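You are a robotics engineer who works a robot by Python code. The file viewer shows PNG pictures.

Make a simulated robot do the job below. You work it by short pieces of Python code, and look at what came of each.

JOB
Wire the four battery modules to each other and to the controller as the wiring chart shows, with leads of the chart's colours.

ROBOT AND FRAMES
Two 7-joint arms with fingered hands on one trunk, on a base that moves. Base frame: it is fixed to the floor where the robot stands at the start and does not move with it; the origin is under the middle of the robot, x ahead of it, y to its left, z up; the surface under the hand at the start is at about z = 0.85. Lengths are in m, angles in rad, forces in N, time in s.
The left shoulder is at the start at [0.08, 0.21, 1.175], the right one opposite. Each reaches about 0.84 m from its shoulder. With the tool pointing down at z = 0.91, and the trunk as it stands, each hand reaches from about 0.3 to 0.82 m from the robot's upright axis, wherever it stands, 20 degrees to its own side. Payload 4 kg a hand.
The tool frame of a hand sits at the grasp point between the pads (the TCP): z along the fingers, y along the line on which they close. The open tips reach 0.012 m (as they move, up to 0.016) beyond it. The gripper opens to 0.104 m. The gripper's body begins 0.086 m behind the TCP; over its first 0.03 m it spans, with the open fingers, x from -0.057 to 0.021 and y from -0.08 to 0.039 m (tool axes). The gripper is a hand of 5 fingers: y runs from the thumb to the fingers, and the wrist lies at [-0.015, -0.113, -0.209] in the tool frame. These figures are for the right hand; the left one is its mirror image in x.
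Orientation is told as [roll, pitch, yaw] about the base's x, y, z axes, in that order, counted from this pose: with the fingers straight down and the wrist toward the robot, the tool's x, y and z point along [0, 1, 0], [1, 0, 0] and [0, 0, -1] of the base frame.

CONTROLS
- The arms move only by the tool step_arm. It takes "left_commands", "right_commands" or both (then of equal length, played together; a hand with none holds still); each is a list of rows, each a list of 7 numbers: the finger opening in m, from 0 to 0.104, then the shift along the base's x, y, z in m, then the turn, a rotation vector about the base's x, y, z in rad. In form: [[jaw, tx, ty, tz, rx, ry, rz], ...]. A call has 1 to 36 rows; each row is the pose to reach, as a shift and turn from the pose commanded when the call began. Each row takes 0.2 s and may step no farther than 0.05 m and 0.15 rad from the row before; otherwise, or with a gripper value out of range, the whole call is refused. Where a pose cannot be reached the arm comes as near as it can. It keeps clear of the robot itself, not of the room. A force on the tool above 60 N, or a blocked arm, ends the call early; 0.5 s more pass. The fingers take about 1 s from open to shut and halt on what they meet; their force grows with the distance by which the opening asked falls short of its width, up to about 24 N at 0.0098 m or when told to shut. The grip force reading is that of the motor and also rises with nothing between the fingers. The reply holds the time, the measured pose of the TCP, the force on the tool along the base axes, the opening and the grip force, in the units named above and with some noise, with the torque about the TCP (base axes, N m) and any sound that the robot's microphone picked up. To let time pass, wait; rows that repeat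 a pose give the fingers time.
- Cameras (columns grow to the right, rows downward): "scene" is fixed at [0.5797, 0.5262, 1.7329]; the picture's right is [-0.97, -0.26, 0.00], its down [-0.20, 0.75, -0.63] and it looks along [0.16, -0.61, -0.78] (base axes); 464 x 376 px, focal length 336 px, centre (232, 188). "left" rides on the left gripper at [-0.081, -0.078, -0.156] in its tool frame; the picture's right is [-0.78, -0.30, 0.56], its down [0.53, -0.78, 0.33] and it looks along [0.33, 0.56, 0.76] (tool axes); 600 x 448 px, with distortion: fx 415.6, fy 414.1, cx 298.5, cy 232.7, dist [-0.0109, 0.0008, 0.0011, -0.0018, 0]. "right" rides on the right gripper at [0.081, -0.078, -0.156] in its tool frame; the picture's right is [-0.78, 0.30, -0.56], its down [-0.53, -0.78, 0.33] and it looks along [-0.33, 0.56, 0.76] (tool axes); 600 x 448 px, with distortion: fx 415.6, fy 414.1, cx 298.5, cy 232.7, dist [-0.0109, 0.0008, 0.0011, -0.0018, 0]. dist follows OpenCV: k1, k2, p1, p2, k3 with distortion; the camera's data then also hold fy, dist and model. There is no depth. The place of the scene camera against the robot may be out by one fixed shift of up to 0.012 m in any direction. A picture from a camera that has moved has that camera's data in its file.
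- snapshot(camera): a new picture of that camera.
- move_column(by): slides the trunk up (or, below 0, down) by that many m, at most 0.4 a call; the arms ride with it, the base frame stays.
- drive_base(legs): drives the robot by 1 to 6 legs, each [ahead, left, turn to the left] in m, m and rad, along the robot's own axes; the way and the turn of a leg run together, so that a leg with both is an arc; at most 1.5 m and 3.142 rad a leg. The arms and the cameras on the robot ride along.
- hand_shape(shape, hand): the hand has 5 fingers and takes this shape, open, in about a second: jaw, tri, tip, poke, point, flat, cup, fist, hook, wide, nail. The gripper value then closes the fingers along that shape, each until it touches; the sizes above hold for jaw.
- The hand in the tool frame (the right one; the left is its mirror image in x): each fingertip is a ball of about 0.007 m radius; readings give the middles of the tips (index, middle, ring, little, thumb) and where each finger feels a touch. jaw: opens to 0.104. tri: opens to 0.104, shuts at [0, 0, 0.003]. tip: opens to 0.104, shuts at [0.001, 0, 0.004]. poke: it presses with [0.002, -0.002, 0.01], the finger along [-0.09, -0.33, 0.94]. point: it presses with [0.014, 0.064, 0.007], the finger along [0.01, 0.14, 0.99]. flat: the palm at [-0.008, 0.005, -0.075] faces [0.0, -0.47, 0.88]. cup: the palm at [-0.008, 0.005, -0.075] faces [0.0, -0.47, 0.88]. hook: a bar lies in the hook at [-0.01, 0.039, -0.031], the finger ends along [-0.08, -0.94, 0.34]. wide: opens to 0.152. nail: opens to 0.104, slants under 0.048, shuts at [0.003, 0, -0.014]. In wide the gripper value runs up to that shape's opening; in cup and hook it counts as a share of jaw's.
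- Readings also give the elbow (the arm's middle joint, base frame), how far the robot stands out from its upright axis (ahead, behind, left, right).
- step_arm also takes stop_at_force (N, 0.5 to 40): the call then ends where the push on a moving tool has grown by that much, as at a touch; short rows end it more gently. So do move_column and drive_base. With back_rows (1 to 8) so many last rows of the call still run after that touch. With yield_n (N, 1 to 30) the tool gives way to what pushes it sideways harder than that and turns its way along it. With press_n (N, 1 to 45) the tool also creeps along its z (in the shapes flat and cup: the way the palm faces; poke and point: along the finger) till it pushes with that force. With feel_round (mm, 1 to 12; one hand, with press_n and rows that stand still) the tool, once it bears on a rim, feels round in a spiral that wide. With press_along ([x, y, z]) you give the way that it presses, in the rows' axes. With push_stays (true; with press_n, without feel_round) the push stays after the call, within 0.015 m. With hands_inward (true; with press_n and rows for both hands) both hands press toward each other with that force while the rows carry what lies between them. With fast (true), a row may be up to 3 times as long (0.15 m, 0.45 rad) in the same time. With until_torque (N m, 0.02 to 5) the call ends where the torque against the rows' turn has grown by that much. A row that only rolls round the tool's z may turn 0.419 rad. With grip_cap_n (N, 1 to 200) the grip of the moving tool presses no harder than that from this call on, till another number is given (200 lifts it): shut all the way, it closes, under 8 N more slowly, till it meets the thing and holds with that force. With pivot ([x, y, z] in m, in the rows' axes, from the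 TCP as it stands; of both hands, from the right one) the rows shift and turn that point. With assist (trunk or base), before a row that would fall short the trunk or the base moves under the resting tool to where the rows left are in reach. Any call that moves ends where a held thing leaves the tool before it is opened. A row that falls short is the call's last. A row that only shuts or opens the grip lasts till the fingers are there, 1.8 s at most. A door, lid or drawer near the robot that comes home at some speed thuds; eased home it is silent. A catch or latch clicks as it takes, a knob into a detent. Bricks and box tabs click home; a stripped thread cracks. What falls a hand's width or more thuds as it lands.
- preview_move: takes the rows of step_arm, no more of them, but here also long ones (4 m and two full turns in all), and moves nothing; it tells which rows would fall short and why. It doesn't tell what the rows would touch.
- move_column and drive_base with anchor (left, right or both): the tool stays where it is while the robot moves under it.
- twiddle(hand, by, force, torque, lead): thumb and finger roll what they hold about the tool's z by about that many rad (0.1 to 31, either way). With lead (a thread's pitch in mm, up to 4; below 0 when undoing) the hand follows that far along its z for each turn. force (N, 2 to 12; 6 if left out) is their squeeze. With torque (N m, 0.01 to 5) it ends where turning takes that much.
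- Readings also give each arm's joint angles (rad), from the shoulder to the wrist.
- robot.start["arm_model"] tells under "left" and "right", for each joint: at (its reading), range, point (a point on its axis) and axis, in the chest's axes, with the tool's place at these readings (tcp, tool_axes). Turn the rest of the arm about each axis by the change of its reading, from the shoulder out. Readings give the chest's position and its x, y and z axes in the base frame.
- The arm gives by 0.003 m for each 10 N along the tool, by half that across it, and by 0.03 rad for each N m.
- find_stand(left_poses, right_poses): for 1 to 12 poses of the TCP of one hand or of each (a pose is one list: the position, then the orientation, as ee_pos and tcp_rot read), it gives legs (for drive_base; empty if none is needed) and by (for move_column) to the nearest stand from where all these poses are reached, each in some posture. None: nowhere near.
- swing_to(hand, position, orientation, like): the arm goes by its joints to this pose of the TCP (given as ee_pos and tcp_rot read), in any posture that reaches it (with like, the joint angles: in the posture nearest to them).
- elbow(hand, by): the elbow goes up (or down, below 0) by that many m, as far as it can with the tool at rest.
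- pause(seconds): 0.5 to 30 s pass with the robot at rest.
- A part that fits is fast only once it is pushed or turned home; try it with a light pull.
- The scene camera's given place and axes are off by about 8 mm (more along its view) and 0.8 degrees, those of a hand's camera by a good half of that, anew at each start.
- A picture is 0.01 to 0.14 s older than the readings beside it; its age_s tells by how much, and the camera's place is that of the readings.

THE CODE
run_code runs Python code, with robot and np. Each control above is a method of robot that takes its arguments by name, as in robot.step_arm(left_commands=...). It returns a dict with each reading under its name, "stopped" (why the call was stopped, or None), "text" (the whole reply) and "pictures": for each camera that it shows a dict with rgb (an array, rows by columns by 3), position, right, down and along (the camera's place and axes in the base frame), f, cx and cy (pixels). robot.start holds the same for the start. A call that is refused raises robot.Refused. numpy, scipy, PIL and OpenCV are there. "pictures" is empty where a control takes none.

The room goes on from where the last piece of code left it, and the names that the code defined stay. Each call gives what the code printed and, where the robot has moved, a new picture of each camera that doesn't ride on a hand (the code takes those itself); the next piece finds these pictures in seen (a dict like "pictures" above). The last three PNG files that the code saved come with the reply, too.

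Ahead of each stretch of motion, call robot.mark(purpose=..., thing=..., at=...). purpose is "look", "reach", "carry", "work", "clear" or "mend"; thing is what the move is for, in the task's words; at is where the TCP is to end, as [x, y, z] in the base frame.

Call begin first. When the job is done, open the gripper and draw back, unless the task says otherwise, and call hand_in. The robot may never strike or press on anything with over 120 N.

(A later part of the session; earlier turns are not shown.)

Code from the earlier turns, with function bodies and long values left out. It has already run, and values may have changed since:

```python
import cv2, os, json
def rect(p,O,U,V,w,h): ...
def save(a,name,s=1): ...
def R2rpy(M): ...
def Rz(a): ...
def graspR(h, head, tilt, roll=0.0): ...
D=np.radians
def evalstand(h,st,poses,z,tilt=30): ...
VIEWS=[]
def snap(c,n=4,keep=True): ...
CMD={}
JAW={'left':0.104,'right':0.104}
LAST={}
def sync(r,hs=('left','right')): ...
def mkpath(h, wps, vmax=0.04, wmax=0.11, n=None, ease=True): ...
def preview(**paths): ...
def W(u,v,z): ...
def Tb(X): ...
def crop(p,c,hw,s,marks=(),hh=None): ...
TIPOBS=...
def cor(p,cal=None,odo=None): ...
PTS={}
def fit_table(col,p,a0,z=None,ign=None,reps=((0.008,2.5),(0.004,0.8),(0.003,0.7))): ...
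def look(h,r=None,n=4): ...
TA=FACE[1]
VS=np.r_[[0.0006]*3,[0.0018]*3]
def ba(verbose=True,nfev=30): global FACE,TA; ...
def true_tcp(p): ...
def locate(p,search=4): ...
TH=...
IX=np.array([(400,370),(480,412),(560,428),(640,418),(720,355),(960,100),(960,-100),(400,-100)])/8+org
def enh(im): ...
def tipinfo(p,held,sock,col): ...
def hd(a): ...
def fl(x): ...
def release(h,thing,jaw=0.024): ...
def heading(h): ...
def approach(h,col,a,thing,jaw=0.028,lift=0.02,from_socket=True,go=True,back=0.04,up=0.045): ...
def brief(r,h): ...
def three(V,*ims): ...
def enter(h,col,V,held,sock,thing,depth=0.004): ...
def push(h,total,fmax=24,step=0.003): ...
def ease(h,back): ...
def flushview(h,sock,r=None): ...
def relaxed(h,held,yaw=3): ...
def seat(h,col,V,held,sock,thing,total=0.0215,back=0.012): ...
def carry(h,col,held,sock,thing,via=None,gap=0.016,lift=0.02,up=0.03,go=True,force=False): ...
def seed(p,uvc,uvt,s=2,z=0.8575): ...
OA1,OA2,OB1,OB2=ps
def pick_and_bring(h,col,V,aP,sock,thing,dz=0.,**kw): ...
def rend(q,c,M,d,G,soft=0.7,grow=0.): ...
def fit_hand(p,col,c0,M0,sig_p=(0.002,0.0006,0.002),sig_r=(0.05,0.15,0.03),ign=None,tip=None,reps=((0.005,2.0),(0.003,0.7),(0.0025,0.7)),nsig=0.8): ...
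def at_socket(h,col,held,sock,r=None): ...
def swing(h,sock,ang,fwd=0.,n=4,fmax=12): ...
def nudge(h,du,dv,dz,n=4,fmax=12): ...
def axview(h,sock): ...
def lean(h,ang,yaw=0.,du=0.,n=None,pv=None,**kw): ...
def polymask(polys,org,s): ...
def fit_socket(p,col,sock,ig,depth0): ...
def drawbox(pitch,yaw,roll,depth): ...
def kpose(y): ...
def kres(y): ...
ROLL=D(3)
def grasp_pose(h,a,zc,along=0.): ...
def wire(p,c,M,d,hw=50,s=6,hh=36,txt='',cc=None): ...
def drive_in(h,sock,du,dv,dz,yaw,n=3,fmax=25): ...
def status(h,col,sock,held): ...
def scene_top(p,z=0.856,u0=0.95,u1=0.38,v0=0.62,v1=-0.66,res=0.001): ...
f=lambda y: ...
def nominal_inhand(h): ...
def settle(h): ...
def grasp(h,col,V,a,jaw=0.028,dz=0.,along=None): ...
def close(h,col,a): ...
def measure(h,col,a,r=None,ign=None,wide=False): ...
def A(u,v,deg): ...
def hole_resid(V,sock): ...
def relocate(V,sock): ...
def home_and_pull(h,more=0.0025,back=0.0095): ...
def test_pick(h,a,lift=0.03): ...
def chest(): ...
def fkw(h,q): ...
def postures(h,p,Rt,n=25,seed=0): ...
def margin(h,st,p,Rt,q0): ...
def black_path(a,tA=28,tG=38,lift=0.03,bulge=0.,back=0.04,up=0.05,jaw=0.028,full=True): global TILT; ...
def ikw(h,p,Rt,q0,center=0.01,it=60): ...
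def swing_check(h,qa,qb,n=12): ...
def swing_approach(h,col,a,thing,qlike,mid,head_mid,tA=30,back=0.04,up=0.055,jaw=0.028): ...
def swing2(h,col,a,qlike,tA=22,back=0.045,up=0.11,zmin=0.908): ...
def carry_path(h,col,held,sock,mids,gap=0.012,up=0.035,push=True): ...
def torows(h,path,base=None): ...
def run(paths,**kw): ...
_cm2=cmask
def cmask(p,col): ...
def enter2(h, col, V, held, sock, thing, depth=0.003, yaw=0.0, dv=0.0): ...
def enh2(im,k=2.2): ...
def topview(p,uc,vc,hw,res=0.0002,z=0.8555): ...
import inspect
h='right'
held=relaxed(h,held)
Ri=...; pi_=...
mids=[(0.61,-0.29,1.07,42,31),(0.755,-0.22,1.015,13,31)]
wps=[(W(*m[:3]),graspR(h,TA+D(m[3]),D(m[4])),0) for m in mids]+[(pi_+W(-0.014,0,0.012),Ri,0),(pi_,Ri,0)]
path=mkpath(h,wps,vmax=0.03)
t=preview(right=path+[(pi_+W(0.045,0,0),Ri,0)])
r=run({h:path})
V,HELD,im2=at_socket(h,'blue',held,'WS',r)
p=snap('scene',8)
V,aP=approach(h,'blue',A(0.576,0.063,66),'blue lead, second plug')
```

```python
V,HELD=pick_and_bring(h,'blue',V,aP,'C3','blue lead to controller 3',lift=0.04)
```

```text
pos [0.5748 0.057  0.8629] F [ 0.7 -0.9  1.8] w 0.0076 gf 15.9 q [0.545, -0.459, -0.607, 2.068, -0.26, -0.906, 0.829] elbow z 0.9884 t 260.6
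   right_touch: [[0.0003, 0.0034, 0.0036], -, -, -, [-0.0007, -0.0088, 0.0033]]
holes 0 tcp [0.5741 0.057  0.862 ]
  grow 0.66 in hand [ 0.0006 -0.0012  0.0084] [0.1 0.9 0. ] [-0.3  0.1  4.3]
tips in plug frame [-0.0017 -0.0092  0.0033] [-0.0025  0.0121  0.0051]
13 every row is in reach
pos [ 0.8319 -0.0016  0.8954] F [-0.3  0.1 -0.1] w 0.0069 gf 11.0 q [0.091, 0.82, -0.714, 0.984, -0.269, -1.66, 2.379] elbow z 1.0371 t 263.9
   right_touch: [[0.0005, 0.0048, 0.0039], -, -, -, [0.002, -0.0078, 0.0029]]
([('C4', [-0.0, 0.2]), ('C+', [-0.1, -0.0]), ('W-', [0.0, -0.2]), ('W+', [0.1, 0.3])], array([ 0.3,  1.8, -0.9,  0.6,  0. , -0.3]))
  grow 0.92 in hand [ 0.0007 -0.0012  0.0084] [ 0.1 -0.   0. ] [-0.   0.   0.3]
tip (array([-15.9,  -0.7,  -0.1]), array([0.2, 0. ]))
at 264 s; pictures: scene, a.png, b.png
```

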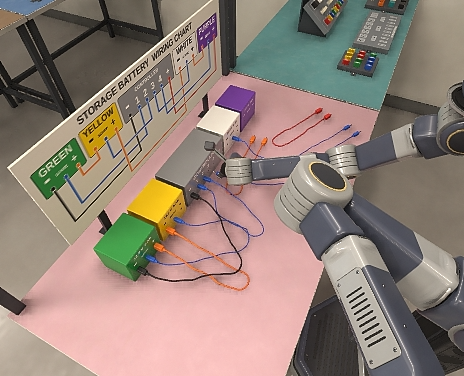

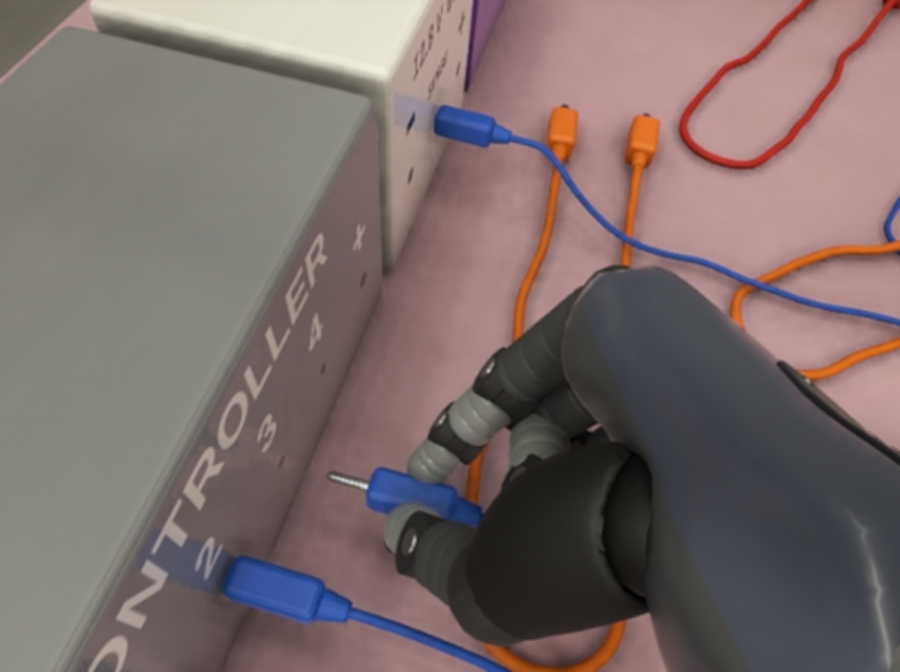

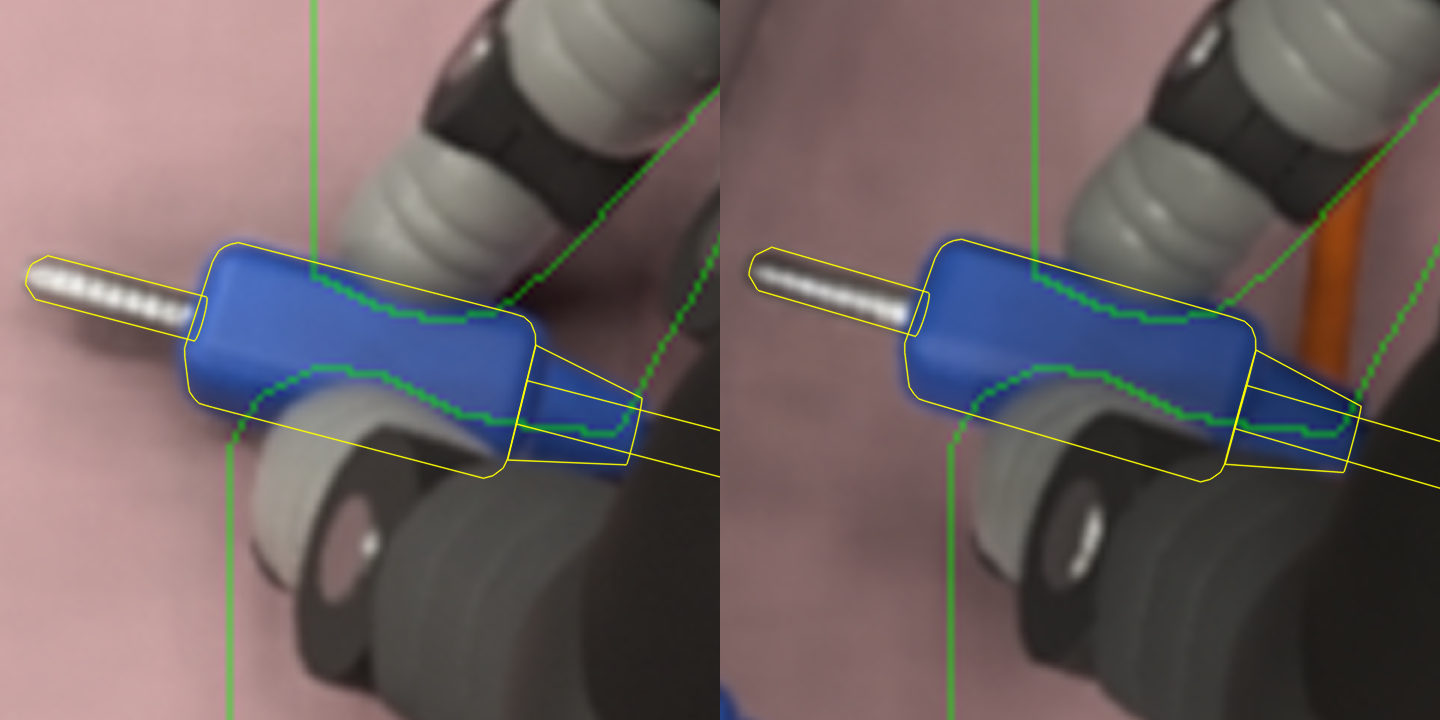

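```python
relocate(V,'C3'); print(tipinfo(V,HELD,'C3','blue'))
ok,H2=seat(h,'blue',V,HELD,'C3','blue lead into controller 3')
```

```text
target hole [0.1 0. ] 0.13 15
view offset [ 0.4  1.8 -0.9  0.6  0.  -0.3] left [-0.1 -0. ]
(array([-15.9,  -0.7,  -0.1]), array([0.2, 0. ]))
pos [0.8527 0.0008 0.8961] F [-1.5 -0.4 -0.1] w 0.0069 gf 15.5 q [0.054, 0.883, -0.693, 0.864, -0.251, -1.607, 2.382] elbow z 1.0483 t 265.8
   right_touch: [[0.0005, 0.0038, 0.0043], -, -, -, [0.0014, -0.0077, 0.0031]]
  grow 0.75 in hand [ 0.001  -0.0012  0.0085] [ 0.3 -0.1  0. ] [-0.2  0.  -1. ]
tip (array([ 3.5, -0.8,  0.1]), array([-0.8, -0.2]))
pos [0.8665 0.0013 0.8974] F [-17.    0.2   3.8] w 0.0066 gf 24.2 q [0.019, 0.948, -0.672, 0.73, -0.232, -1.55, 2.382] elbow z 1.0609 t 268.0
   right_touch: [[0.0011, 0.0066, 0.0041], -, -, -, [-0.0032, -0.0057, 0.0021]]
   heard: snap
pos [ 0.8645 -0.0003  0.8968] F [ 2.6 -0.6  1.2] w 0.0064 gf 17.0 q [0.037, 0.915, -0.677, 0.796, -0.25, -1.571, 2.384] elbow z 1.0527 t 269.0
   right_touch: [[0.0002, 0.0046, 0.0039], -, -, -, [-0.0023, -0.0063, 0.0021]]
SEATED
at 269 s; pictures: scene, b.png
```

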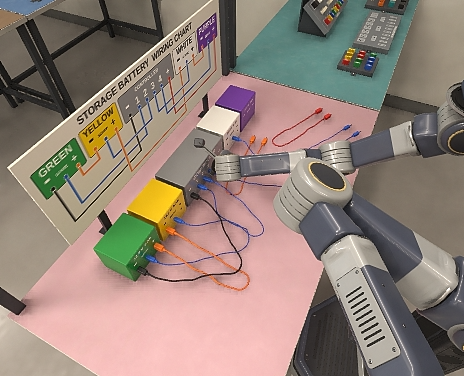

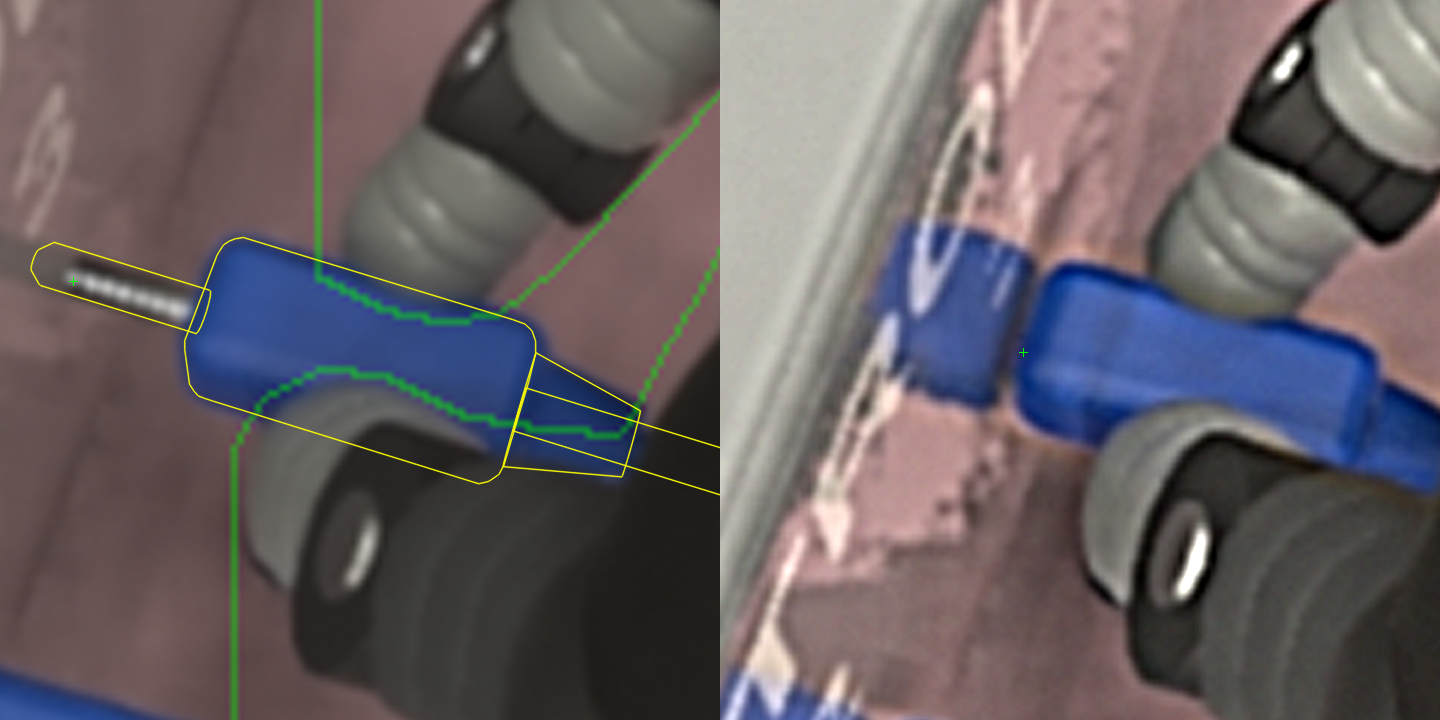

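```python
import time
GP=[(0.826,-0.234,-82),(0.782,-0.242,-88),(0.484,-0.267,-146),(0.510,-0.304,-146),(0.484,-0.436,-113),(0.526,-0.457,-113),(0.612,-0.485,-108),(0.655,-0.505,-108)]
IP=[(0.868,v,0) for v in (-0.217,-0.277,0.174,-0.137,-0.035,-0.317,-0.077,-0.357)]
t0=time.time()
for st in [(0.17,-0.34,-10,1.25),(0.17,-0.40,-10,1.25),(0.20,-0.38,-10,1.25),(0.17,-0.38,-20,1.25),(0.14,-0.38,-20,1.25),(0.17,-0.38,0,1.25),(0.17,-0.38,-10,1.30)]:
    o=evalstand('left',st,GP+IP,[0.862]*8+[0.896]*8,tilt=34)
    print(st,np.round(o[:8,0],2),np.round(o[8:,0],2),'elbow zmin',o[:,1].min().round(2))
print(time.time()-t0)
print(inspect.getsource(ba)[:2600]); print(TIPOBS, VS)
```

```text
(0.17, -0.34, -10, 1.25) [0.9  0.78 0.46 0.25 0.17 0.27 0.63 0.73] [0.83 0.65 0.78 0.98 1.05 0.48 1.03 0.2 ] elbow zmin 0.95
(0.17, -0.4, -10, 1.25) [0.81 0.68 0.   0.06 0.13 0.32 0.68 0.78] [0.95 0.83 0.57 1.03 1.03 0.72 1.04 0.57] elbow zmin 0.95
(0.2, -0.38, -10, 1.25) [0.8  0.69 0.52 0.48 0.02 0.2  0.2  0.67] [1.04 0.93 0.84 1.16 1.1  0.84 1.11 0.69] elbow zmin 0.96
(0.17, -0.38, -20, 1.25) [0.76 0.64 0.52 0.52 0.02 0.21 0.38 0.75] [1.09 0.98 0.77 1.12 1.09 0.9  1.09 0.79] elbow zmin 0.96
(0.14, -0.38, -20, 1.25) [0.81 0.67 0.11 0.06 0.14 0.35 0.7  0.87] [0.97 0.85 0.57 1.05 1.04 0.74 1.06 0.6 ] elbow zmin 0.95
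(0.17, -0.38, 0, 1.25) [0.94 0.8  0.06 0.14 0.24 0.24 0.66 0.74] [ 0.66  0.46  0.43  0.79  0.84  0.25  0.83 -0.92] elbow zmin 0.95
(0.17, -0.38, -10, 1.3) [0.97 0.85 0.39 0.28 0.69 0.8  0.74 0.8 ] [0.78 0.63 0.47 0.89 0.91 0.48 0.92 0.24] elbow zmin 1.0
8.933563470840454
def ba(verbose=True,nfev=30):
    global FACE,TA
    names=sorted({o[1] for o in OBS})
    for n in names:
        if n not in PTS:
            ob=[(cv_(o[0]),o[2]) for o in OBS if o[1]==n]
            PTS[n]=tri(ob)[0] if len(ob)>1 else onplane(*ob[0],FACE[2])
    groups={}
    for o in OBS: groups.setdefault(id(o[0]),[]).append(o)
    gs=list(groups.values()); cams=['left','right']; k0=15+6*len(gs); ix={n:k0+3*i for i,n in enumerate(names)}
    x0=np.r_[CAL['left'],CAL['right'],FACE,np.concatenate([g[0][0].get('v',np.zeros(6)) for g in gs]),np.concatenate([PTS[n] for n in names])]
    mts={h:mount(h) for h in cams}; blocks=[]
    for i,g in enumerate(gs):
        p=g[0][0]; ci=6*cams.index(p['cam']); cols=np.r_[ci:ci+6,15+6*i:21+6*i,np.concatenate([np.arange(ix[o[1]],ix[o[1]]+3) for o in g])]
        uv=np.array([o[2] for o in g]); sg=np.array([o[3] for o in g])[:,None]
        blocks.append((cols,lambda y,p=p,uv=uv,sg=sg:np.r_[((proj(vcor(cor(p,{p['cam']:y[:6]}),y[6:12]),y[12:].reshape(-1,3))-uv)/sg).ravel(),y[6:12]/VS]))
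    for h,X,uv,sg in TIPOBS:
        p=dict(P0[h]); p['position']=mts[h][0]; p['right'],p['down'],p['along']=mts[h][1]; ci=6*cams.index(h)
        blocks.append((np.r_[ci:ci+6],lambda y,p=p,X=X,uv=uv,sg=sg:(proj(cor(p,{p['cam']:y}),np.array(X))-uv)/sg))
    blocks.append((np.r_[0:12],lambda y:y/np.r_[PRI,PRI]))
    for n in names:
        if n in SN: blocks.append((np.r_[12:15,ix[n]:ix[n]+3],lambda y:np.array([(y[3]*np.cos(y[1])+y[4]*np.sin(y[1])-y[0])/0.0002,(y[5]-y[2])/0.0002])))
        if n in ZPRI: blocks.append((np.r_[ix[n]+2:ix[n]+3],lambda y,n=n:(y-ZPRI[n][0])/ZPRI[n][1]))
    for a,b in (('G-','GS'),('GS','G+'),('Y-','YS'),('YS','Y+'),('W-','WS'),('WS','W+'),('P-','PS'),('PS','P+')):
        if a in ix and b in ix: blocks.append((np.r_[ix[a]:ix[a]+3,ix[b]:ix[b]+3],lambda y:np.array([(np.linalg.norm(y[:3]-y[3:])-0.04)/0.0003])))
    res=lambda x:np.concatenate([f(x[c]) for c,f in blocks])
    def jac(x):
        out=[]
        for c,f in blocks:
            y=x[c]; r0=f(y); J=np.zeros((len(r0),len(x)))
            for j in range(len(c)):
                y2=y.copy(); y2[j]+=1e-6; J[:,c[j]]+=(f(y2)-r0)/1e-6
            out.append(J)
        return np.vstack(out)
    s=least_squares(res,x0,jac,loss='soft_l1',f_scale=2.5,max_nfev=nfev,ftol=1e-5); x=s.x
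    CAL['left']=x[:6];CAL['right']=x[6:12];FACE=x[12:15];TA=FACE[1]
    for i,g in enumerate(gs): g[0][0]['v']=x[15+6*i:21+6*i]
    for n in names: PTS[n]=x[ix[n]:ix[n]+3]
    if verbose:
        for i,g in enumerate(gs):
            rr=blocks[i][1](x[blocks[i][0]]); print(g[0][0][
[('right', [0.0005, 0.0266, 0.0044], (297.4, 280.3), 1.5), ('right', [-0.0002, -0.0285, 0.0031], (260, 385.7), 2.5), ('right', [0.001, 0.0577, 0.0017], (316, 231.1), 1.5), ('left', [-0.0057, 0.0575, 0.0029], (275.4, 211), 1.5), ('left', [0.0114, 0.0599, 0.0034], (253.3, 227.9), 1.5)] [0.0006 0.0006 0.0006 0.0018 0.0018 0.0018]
at 269 s; pictures: none, as the robot has not moved
```

```python
for st in [(0.185,-0.365,-14,1.25),(0.185,-0.365,-14,1.29),(0.20,-0.38,-12,1.30),(0.19,-0.37,-17,1.30),(0.17,-0.35,-16,1.25),(0.17,-0.36,-20,1.28)]:
    o=evalstand('left',st,GP+IP,[0.862]*8+[0.896]*8,tilt=34)
    print(st,np.round(o[:8,0],2),np.round(o[8:,0],2),'elbow zmin',o[:,1].min().round(2))
    if st[3]==1.29: print(np.round(o[:,2:],2))
```

```text
(0.185, -0.365, -14, 1.25) [0.81 0.7  0.54 0.51 0.05 0.24 0.19 0.69] [1.03 0.92 0.85 1.16 1.1  0.81 1.12 0.65] elbow zmin 0.95
(0.185, -0.365, -14, 1.29) [0.91 0.81 0.57 0.54 0.62 0.72 0.74 0.74] [0.96 0.81 0.73 1.06 1.06 0.69 1.09 0.52] elbow zmin 0.99
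[[-0.29  0.57  1.15  1.22  0.26 -1.09 -0.39]
 [-0.36  0.45  1.15  1.34  0.38 -1.2  -0.42]
 [-0.9  -0.51  1.02  1.77  1.27 -1.43 -0.71]
 [-1.01 -0.35  1.1   1.72  1.15 -1.47 -0.65]
 [-0.84 -0.48  0.25  1.95  0.34 -0.66  0.54]
 [-0.96 -0.32  0.43  1.85  0.4  -0.75  0.48]
 [-1.13 -0.01  0.8   1.63  0.39 -0.85  0.33]
 [-1.13  0.24  1.01  1.48  0.34 -0.93  0.08]
 [-0.64  0.89  1.3   0.99 -1.65 -0.93  2.03]
 [-0.66  0.92  1.2   0.85 -1.69 -1.06  2.19]
 [ 0.34  1.02  1.37  0.77 -1.14 -0.46  0.96]
 [-0.55  0.89  1.41  1.1  -1.57 -0.77  1.8 ]
 [-0.33  0.94  1.5   1.12 -1.43 -0.6   1.47]
 [-0.65  0.95  1.12  0.72 -1.71 -1.14  2.3 ]
 [-0.43  0.92  1.48  1.13 -1.5  -0.66  1.61]
 [-0.62  1.    1.05  0.55 -1.73 -1.21  2.42]]
(0.2, -0.38, -12, 1.3) [0.91 0.81 0.57 0.56 0.63 0.72 0.78 0.73] [0.99 0.83 0.71 1.09 1.02 0.72 1.04 0.59] elbow zmin 1.0
(0.19, -0.37, -17, 1.3) [0.9  0.8  0.6  0.61 0.61 0.71 0.8  0.74] [1.01 0.84 0.75 1.08 0.99 0.73 1.01 0.62] elbow zmin 1.0
(0.17, -0.35, -16, 1.25) [0.84 0.72 0.55 0.48 0.1  0.3  0.62 0.74] [0.99 0.85 0.83 1.11 1.13 0.72 1.15 0.54] elbow zmin 0.95
(0.17, -0.36, -20, 1.28) [0.87 0.76 0.57 0.57 0.   0.19 0.77 0.77] [1.02 0.88 0.76 1.12 1.05 0.77 1.07 0.62] elbow zmin 0.98
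at 269 s; pictures: none, as the robot has not moved
```

```python
p=snap('scene',8)
save(enh(crop(p,(345,325),55,8)),'a.png')
print(robot.start['stands out'] if 'stands out' in robot.start else [l for l in robot.start['text'].split('\n') if 'stands' in l])
print(len(VIEWS))
# hand views that look at the floor
for i,v in enumerate(VIEWS):
    if v['cam']!='scene' and i%6==0: print(i,v['cam'][0],np.round(Tb(v['position']),2),np.round(Tb(v['along']),2),end=' | ')
```

```text
[0.606, 0.27, 0.298, 0.534]
118
0 r [0.71 0.13 1.14] [ 0.46 -0.32 -0.83] | 6 r [0.84 0.12 1.07] [ 0.03 -0.58 -0.82] | 12 r [0.73 0.19 1.04] [ 0.49 -0.28 -0.83] | 18 r [0.83 0.15 1.07] [ 0.07 -0.56 -0.82] | 24 r [0.86 0.43 1.07] [-0.   -0.56 -0.83] | 30 r [0.85 0.33 1.07] [ 0.09 -0.55 -0.83] | 36 r [0.86 0.33 1.07] [ 0.03 -0.55 -0.83] | 42 r [0.77 0.33 1.05] [ 0.48 -0.54 -0.69] | 48 r [0.76 0.3  1.04] [ 0.35 -0.44 -0.83] | 54 r [0.82 0.32 1.07] [ 0.2  -0.52 -0.83] | 66 r [0.82 0.38 1.07] [ 0.19 -0.53 -0.83] | 72 r [0.81 0.19 1.07] [ 0.18 -0.54 -0.82] | 78 r [ 0.56 -0.17  1.09] [-0.11  0.51 -0.85] | 84 r [0.83 0.46 1.07] [ 0.14 -0.52 -0.84] | 90 r [0.63 0.31 1.13] [-0.02 -0.53 -0.85] | 96 r [0.61 0.32 1.04] [-0.27 -0.41 -0.87] | 102 r [0.57 0.07 1.04] [-0.27 -0.41 -0.87] | 108 r [ 0.83 -0.11  1.08] [ 0.09 -0.51 -0.86] | 114 r [0.82 0.06 1.08] [ 0.09 -0.51 -0.86] |
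at 269 s; pictures: a.png
```

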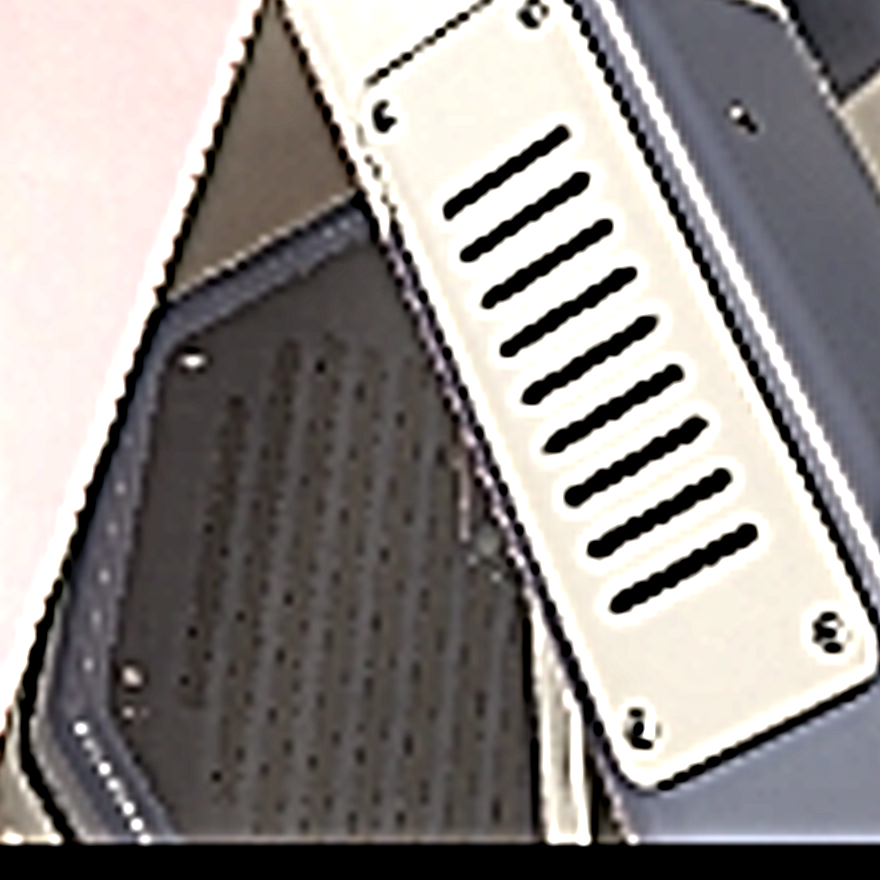

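```python
print(np.round(evalstand('left',(0.175,-0.35,-16,1.285),GP+IP,[0.862]*8+[0.896]*8,tilt=34)[:,0],2))
h='right'; release(h,'blue lead in controller 3',0.022)
p0,Ra=CMD[h]; park=W(0.53,-0.27,1.12); Rp=graspR(h,TA+D(85),D(15))
wps=[(p0+W(-0.024,0,0.04),Ra,0.022),(W(0.70,-0.12,1.04),graspR(h,TA+D(35),D(25)),0.028),(park,Rp,0.028)]
path=mkpath(h,wps,vmax=0.04); t=preview(right=path); print(len(path),t.split('\n')[0]); assert 'every row' in t
robot.mark(purpose="clear",thing="blue lead in controller 3",at=fl(park))
r=run({h:path}); brief(r,h); print(r['stands out'],Tb(r['right_elbow']))
V=look(h,r); print(locate(V)); save(V['rgb'],'a.png',2); VR=V
```

```text
[0.92 0.82 0.58 0.54 0.03 0.22 0.72 0.75 0.93 0.78 0.76 1.05 1.08 0.64 1.09 0.45]
17 every row is in reach
pos [ 0.5301 -0.2706  1.1191] F [-0.   0.5 -0.2] w 0.0274 gf 0.0 q [1.649, 0.901, -0.504, 1.997, 1.3, -2.002, 0.143] elbow z 1.0515 t 275.1
[0.435, 0.27, 0.486, 0.522] [ 0.2795 -0.3068  1.0515]
([('C4', [-0.1, -0.0]), ('C+', [0.0, 0.1]), ('W-', [0.1, 0.0]), ('W+', [0.1, 0.1]), ('P-', [0.2, -0.0]), ('PS', [0.1, 0.0]), ('P+', [-0.0, -0.2])], array([ 0. , -1.3,  0.4, -1.3, -0.4, -0.7]))
at 275 s; pictures: scene, a.png
```

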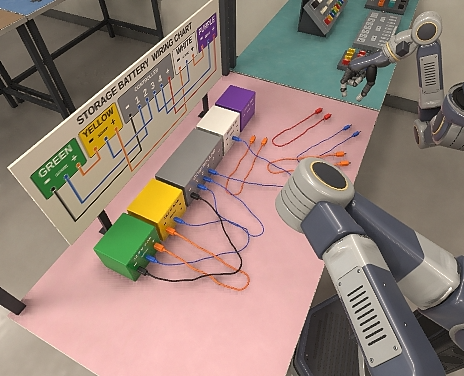

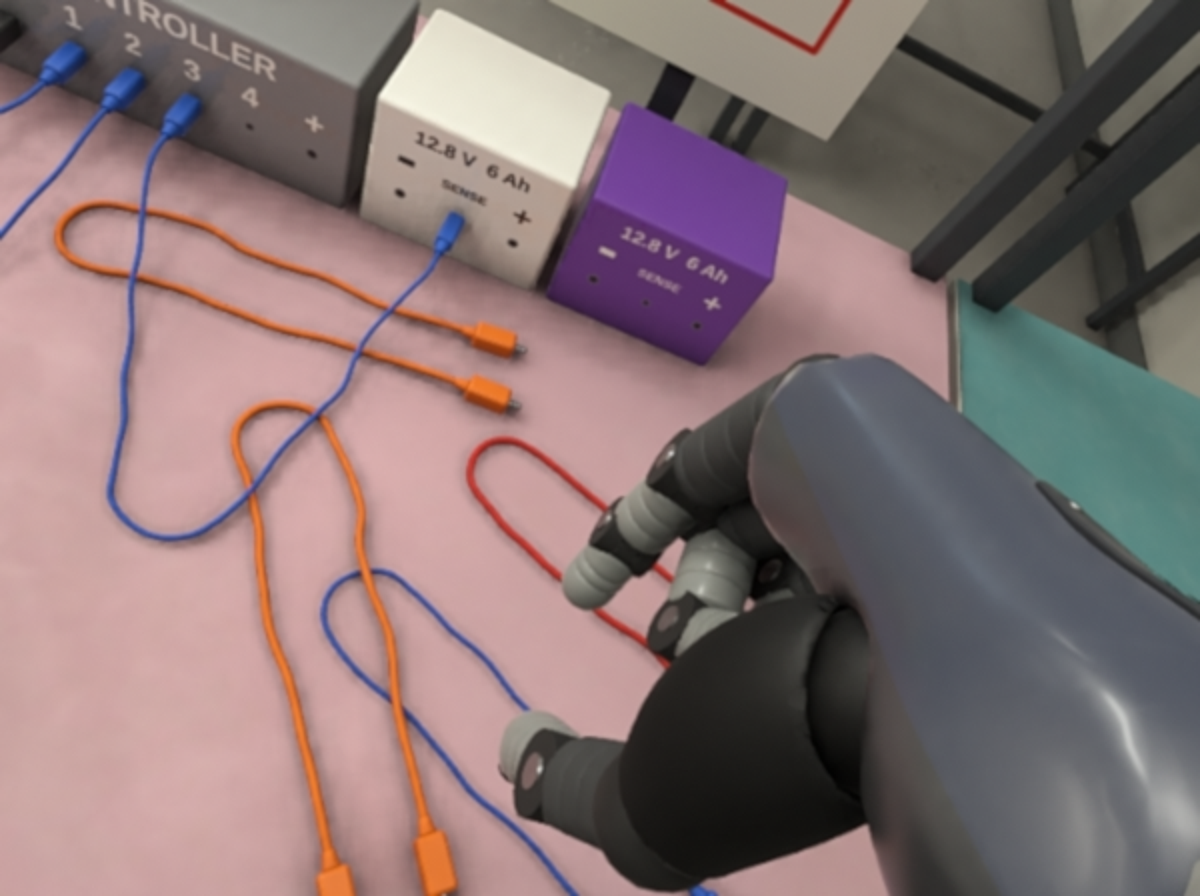

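```python
def leg_to(u,v,hdeg):
    x,y,th=LAST['robot x, y, heading']; tgt=W(u,v,0)[:2]; dth=TA+D(hdeg)-th
    d=Rz(-th)[:2,:2]@(tgt-[x,y])
    if abs(dth)>1e-3:
        a,b=np.sin(dth)/dth,(1-np.cos(dth))/dth; d=np.linalg.solve(np.array([[a,-b],[b,a]]),d)
    return [float(d[0]),float(d[1]),float(dth)]
leg=leg_to(0.175,-0.35,-16); print(leg)
robot.mark(purpose="reach",thing="orange lead for white + and purple -",at=fl(W(0.782,-0.242,0.862)))
r=robot.drive_base(legs=[leg]); sync(r); x,y,th=r['robot x, y, heading']; print(r['stopped'],Tb(np.array([x,y,0])),np.degrees(th-TA),r['chest position'])
r=robot.move_column(by=float(1.288-r['chest position'][2])); sync(r); print(r['stopped'],r['chest position'])
r=robot.hand_shape(shape='tip',hand='left'); sync(r); JAW['left']=r['left_grip_width']; brief(r,'left'); print(r['left_fingertips'])
p=snap('scene',8); save(scene_top(p),'a.png'); VL0=look('left',r); print(locate(VL0,search=6)); save(VL0['rgb'],'b.png',1.5)
```

```text
[0.04329815286551715, -0.46697171822416506, -0.4299580009276538]
None [ 0.1734 -0.3446  0.    ] -15.544040133484243 [0.1038, -0.3783, 1.2501]
None [0.1047, -0.3772, 1.2869]
pos [ 0.6028 -0.0337  1.1885] F [0.5 0.3 0. ] w 0.0976 gf 0.0 q [-0.206, 1.855, 1.196, 2.14, -1.365, -1.745, -1.569] elbow z 1.3623 t 280.5
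[[-0.0005, 0.0576, 0.0016], [0.0089, -0.004, -0.0424], [0.0247, -0.0082, -0.0509], [0.0359, -0.0089, -0.0558], [-0.0003, -0.0594, 0.0016]]
([('C4', [-0.3, 0.2]), ('C+', [-0.1, 0.1]), ('W-', [0.0, -0.0]), ('W+', [0.0, 0.0]), ('P-', [0.0, 0.1]), ('PS', [0.1, -0.1])], array([-0.4,  1.1,  0.3,  0.7,  0.1,  0.5]))
at 282 s; pictures: scene, a.png, b.png
```

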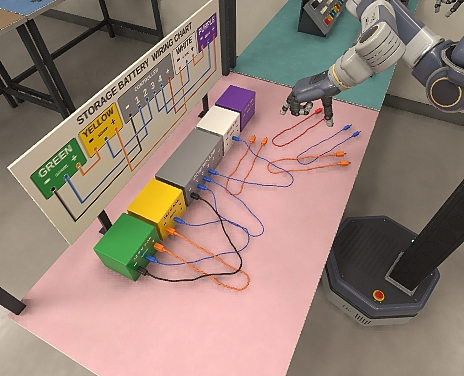

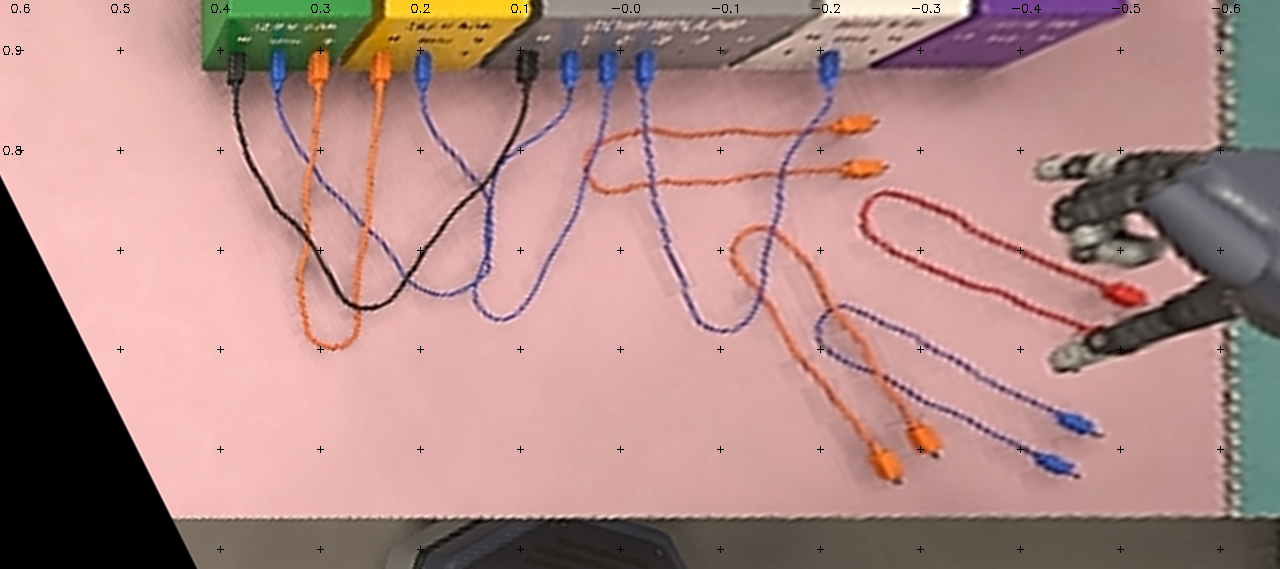

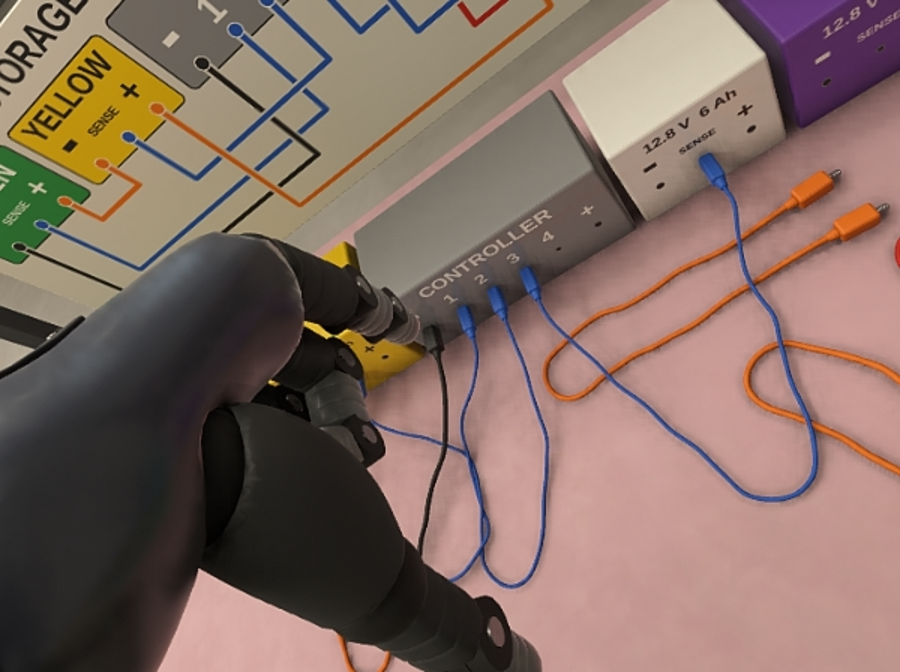

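```python
p=snap('scene',16); q=cor(p); tp,tR=CMD['left']
print('view dir in tool',tR.T@(tp-q['position'])/np.linalg.norm(tp-q['position']))
ims=[]
for x in (0.01,0.036):
    res=0.00025; o=tp+tR@np.array([x,-0.08,-0.14])
    im=enh(rect(q,o,tR[:,1]*res,tR[:,2]*res,680,640))
    for y in np.arange(-0.08,0.09,0.02):
        for z in np.arange(-0.14,0.02,0.02):
            cv2.drawMarker(im,(int((y+0.08)/res),int((z+0.14)/res)),(0,255,0) if abs(y)+abs(z)>1e-6 else (255,0,0),cv2.MARKER_CROSS,7,1)
    ims.append(im)
save(np.hstack(ims),'a.png')
print(TH,IX)
```

```text
view dir in tool [-0.7771  0.0933  0.6224]
[[251.8021 345.7386]
 [256.8021 337.6136]
 [266.1771 333.2386]
 [276.1771 333.8636]
 [291.1771 341.3636]
 [303.6771 343.2386]
 [316.8021 343.8636]
 [321.8021 333.2386]
 [328.0521 323.2386]
 [336.1771 308.2386]
 [378.6771 308.2386]
 [378.6771 433.2386]
 [251.8021 433.2386]] [[266.1771 316.9886]
 [276.1771 322.2386]
 [286.1771 324.2386]
 [296.1771 322.9886]
 [306.1771 315.1136]
 [336.1771 283.2386]
 [336.1771 258.2386]
 [266.1771 258.2386]]
at 285 s; pictures: a.png
```

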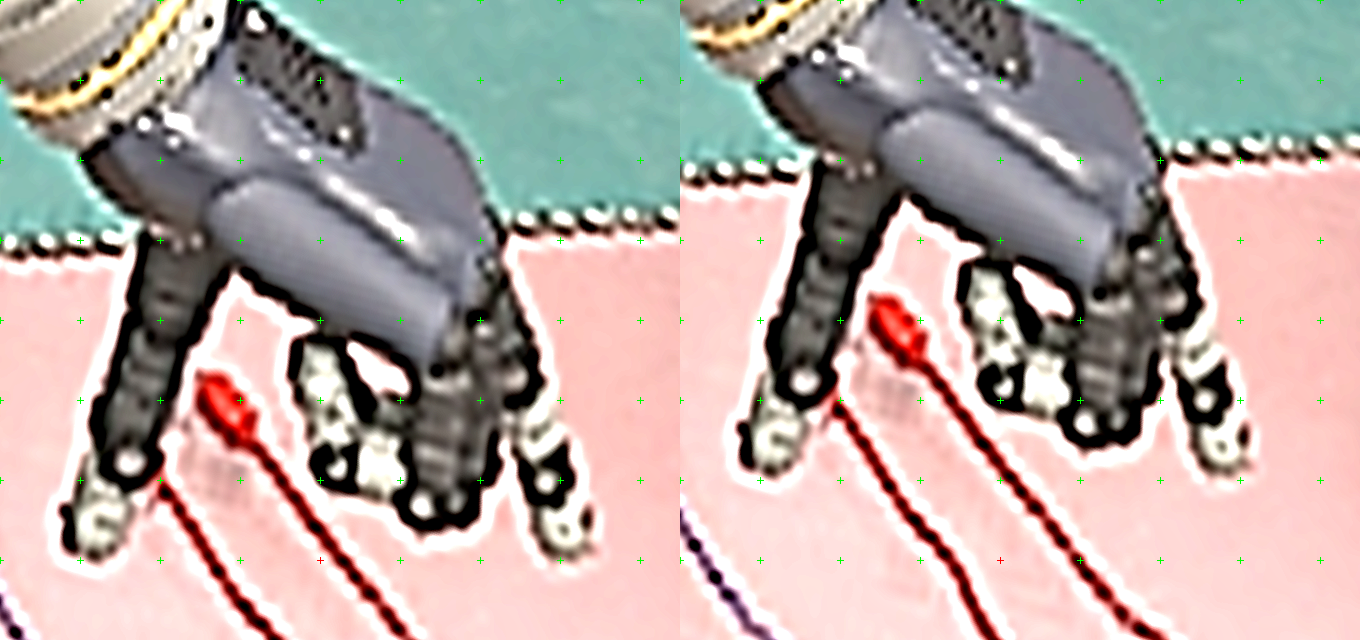

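```python
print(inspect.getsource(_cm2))
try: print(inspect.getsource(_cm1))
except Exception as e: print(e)
h='left'
for nm,a in (('OB1',A(0.826,-0.234,-82)),('OB2',A(0.782,-0.242,-88))):
    for vw in (VR,VL0):
        a2,e=fit_table('orange',vw,a); print(nm,vw['cam'],np.round(Tb(np.r_[a2[:2],0])[:2],4),np.degrees(a2[2]-TA).round(1),round(e,3))
        if vw is VR: globals()[nm]=a2
print('heading',np.degrees(heading('left')-TA))
R0u=graspR(h,OB1[2],D(0),D(1)); pu=np.r_[OB1[:2],0.8635]+hd(OB1[2])*0.003
pap=pu+np.array([0,0,0.06])+W(-0.012,0.0,0)
Rt37=graspR(h,OB1[2],D(37),-ROLL); ps=pu+W(-0.004,-0.06,0); pw=PTS['W+']-W(0.03,0,-0.006); Rw=graspR(h,TA,D(37),-ROLL)
wps=[(pap+W(-0.04,0.03,0.06),R0u,0.03),(pap,R0u,0.028),(pu,R0u,0.028),(ps,R0u,0),(ps,Rt37,0),(ps+W(-0.01,0.02,0.04),graspR(h,TA-D(45),D(37)),0),(pw,Rw,0),(pw+W(0.02,0,0),Rw,0)]
path=mkpath(h,wps,vmax=0.045,wmax=0.14); print(len(path),preview(left=path))
for nm,(pp,RR) in {'up':(pu,R0u),'tilt':(ps,Rt37),'W+':(pw,Rw)}.items():
    print(nm)
    for mg,q,el in postures('left',pp,RR)[:6]: print('  ',round(mg,2),np.round(q,2),np.round(el,2))
```

```text
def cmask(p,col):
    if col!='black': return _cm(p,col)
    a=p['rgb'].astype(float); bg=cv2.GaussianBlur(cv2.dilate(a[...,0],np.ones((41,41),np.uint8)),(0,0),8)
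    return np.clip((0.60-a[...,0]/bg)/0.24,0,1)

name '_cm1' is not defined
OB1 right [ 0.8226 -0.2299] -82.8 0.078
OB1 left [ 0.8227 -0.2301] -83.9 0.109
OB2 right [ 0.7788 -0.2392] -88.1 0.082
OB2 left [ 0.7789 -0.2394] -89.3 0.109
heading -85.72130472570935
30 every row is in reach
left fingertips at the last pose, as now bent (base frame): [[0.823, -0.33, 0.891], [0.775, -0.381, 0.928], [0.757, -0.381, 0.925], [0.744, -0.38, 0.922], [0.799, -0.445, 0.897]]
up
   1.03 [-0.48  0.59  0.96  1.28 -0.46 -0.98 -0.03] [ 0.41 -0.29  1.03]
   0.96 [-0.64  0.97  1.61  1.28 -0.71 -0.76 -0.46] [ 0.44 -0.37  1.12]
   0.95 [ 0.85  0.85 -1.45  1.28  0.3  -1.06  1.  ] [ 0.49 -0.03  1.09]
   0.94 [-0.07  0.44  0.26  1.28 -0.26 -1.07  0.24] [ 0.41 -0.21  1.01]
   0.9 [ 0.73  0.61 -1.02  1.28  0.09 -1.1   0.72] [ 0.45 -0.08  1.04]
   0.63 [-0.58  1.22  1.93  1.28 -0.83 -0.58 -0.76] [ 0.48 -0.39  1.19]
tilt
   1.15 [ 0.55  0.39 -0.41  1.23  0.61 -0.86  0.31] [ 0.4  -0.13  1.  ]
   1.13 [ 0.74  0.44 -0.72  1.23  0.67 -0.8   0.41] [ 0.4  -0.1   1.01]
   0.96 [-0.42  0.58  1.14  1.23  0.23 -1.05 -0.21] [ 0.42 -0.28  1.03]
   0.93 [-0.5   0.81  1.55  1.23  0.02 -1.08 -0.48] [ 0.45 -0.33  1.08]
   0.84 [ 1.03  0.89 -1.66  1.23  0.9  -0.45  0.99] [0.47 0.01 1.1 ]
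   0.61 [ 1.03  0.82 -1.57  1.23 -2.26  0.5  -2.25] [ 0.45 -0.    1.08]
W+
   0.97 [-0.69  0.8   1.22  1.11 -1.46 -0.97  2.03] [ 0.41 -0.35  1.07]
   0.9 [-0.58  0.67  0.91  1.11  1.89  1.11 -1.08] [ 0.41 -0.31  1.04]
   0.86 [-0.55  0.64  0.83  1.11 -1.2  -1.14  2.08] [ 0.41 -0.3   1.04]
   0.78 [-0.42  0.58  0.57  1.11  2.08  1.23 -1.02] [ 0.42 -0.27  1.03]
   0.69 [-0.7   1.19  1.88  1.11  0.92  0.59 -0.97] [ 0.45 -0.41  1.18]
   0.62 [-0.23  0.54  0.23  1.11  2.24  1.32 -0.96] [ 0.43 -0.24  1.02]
at 287 s; pictures: scene
```

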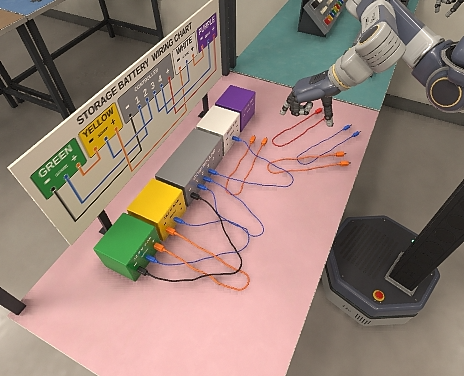

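```python
pap=pu+np.array([0,0,0.065])+W(-0.018,0.0,0)
qa=np.array(LAST['left_joint angles']); qb,e,mg,_=ikw(h,pap,R0u,[-0.35,0.5,0.7,1.4,-0.4,-1.05,0.1]); print(qb,mg)
for f in np.linspace(0,1,11):
    x,Rr,pts=fkw(h,qa*(1-f)+qb*f); print(round(f,1),np.round(Tb(x),3),np.round(Tb(Rr[:,2]),2),np.round(Tb(pts[3]),2))
```

```text
[-0.4042  0.5392  0.7211  1.4944 -0.3893 -1.2336  0.0352] 0.773496382775682
0.0 [ 0.601 -0.032  1.19 ] [-0.  0. -1.] [ 0.56 -0.32  1.36]
0.1 [ 0.63  -0.018  1.194] [-0.    0.09 -1.  ] [ 0.56 -0.32  1.32]
0.2 [ 0.664 -0.013  1.196] [ 0.01  0.16 -0.99] [ 0.56 -0.33  1.28]
0.3 [ 0.7   -0.018  1.194] [ 0.03  0.22 -0.98] [ 0.55 -0.33  1.24]
0.4 [ 0.736 -0.034  1.185] [ 0.07  0.25 -0.97] [ 0.54 -0.33  1.2 ]
0.5 [ 0.77  -0.058  1.167] [ 0.1   0.26 -0.96] [ 0.53 -0.33  1.17]
0.6 [ 0.798 -0.089  1.138] [ 0.12  0.25 -0.96] [ 0.51 -0.32  1.13]
0.7 [ 0.818 -0.126  1.099] [ 0.13  0.21 -0.97] [ 0.49 -0.31  1.1 ]
0.8 [ 0.827 -0.164  1.05 ] [ 0.12  0.15 -0.98] [ 0.47 -0.3   1.07]
0.9 [ 0.823 -0.2    0.992] [ 0.08  0.08 -0.99] [ 0.44 -0.28  1.04]
1.0 [ 0.805 -0.233  0.928] [ 0.02  0.   -1.  ] [ 0.41 -0.26  1.02]
at 287 s; pictures: none, as the robot has not moved
```

```python
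h='left'; pm=W(0.765,-0.205,0.99)
qb,e,mg,_=ikw(h,pm,R0u,[-0.35,0.5,0.7,1.4,-0.4,-1.05,0.1]); print(qb,mg)
print(np.round([Tb(fkw(h,qa*(1-f)+qb*f)[0]) for f in (0.5,0.7,0.8,0.9)],3))
robot.mark(purpose="reach",thing="orange lead, inner plug",at=fl(pu))
r=robot.swing_to(hand=h,position=fl(pm),orientation=fl(R2rpy(R0u)),like=fl(qb)); sync(r,()); CMD[h]=(pm,R0u); brief(r,h)
assert not r['stopped'] and np.linalg.norm(pm-r['left_ee_pos'])<0.005
VL1=look(h,r); print(locate(VL1,search=5))
pap=pu+np.array([0,0,0.05])+W(-0.010,0.0,0)
path=mkpath(h,[(0.45*pm+0.55*pap+np.array([0,0,0.008]),R0u,0.04),(pap,R0u,0.028)],vmax=0.02); t=preview(left=path); assert 'every row' in t,t
r=run({h:path}); brief(r,h); print(r['left_fingertips'])
VL2=look(h,r,6); print(locate(VL2,search=5)); save(VL1['rgb'],'a.png',1.5); save(VL2['rgb'],'b.png',2)
```

```text
[-0.4339  0.5523  0.7785  1.7567 -0.3787 -1.4638 -0.0965] 0.5433328508347006
[[ 0.73  -0.06   1.162]
 [ 0.767 -0.113  1.113]
 [ 0.776 -0.144  1.078]
 [ 0.775 -0.175  1.036]]
pos [ 0.7641 -0.2031  0.9906] F [0.8 0.5 0.3] w 0.0975 gf 0.0 q [-0.417, 0.538, 0.757, 1.77, -0.363, -1.47, -0.091] elbow z 1.0232 t 291.2
([('W+', [-0.2, 0.2]), ('P-', [0.0, -0.0]), ('PS', [0.0, 0.0]), ('P+', [0.2, -0.1])], array([-1.6, -1. ,  0.5, -0.6,  0.3, -0.5]))
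pos [ 0.8126 -0.231   0.9135] F [-0.4  0.1 -0.4] w 0.0285 gf 0.1 q [-0.396, 0.541, 0.738, 1.447, -0.389, -1.182, 0.028] elbow z 1.0233 t 293.4
[[-0.001, 0.0209, 0.004], [0.0099, -0.0036, -0.0469], [0.0245, -0.0071, -0.0556], [0.0358, -0.0077, -0.0624], [0.0001, -0.0225, 0.0036]]
([('P-', [-0.2, 0.2]), ('PS', [0.1, -0.1]), ('P+', [0.2, -0.1])], array([-1. , -3.4,  1. , -0.5, -0. , -0.3]))
at 293 s; pictures: scene, a.png, b.png
```

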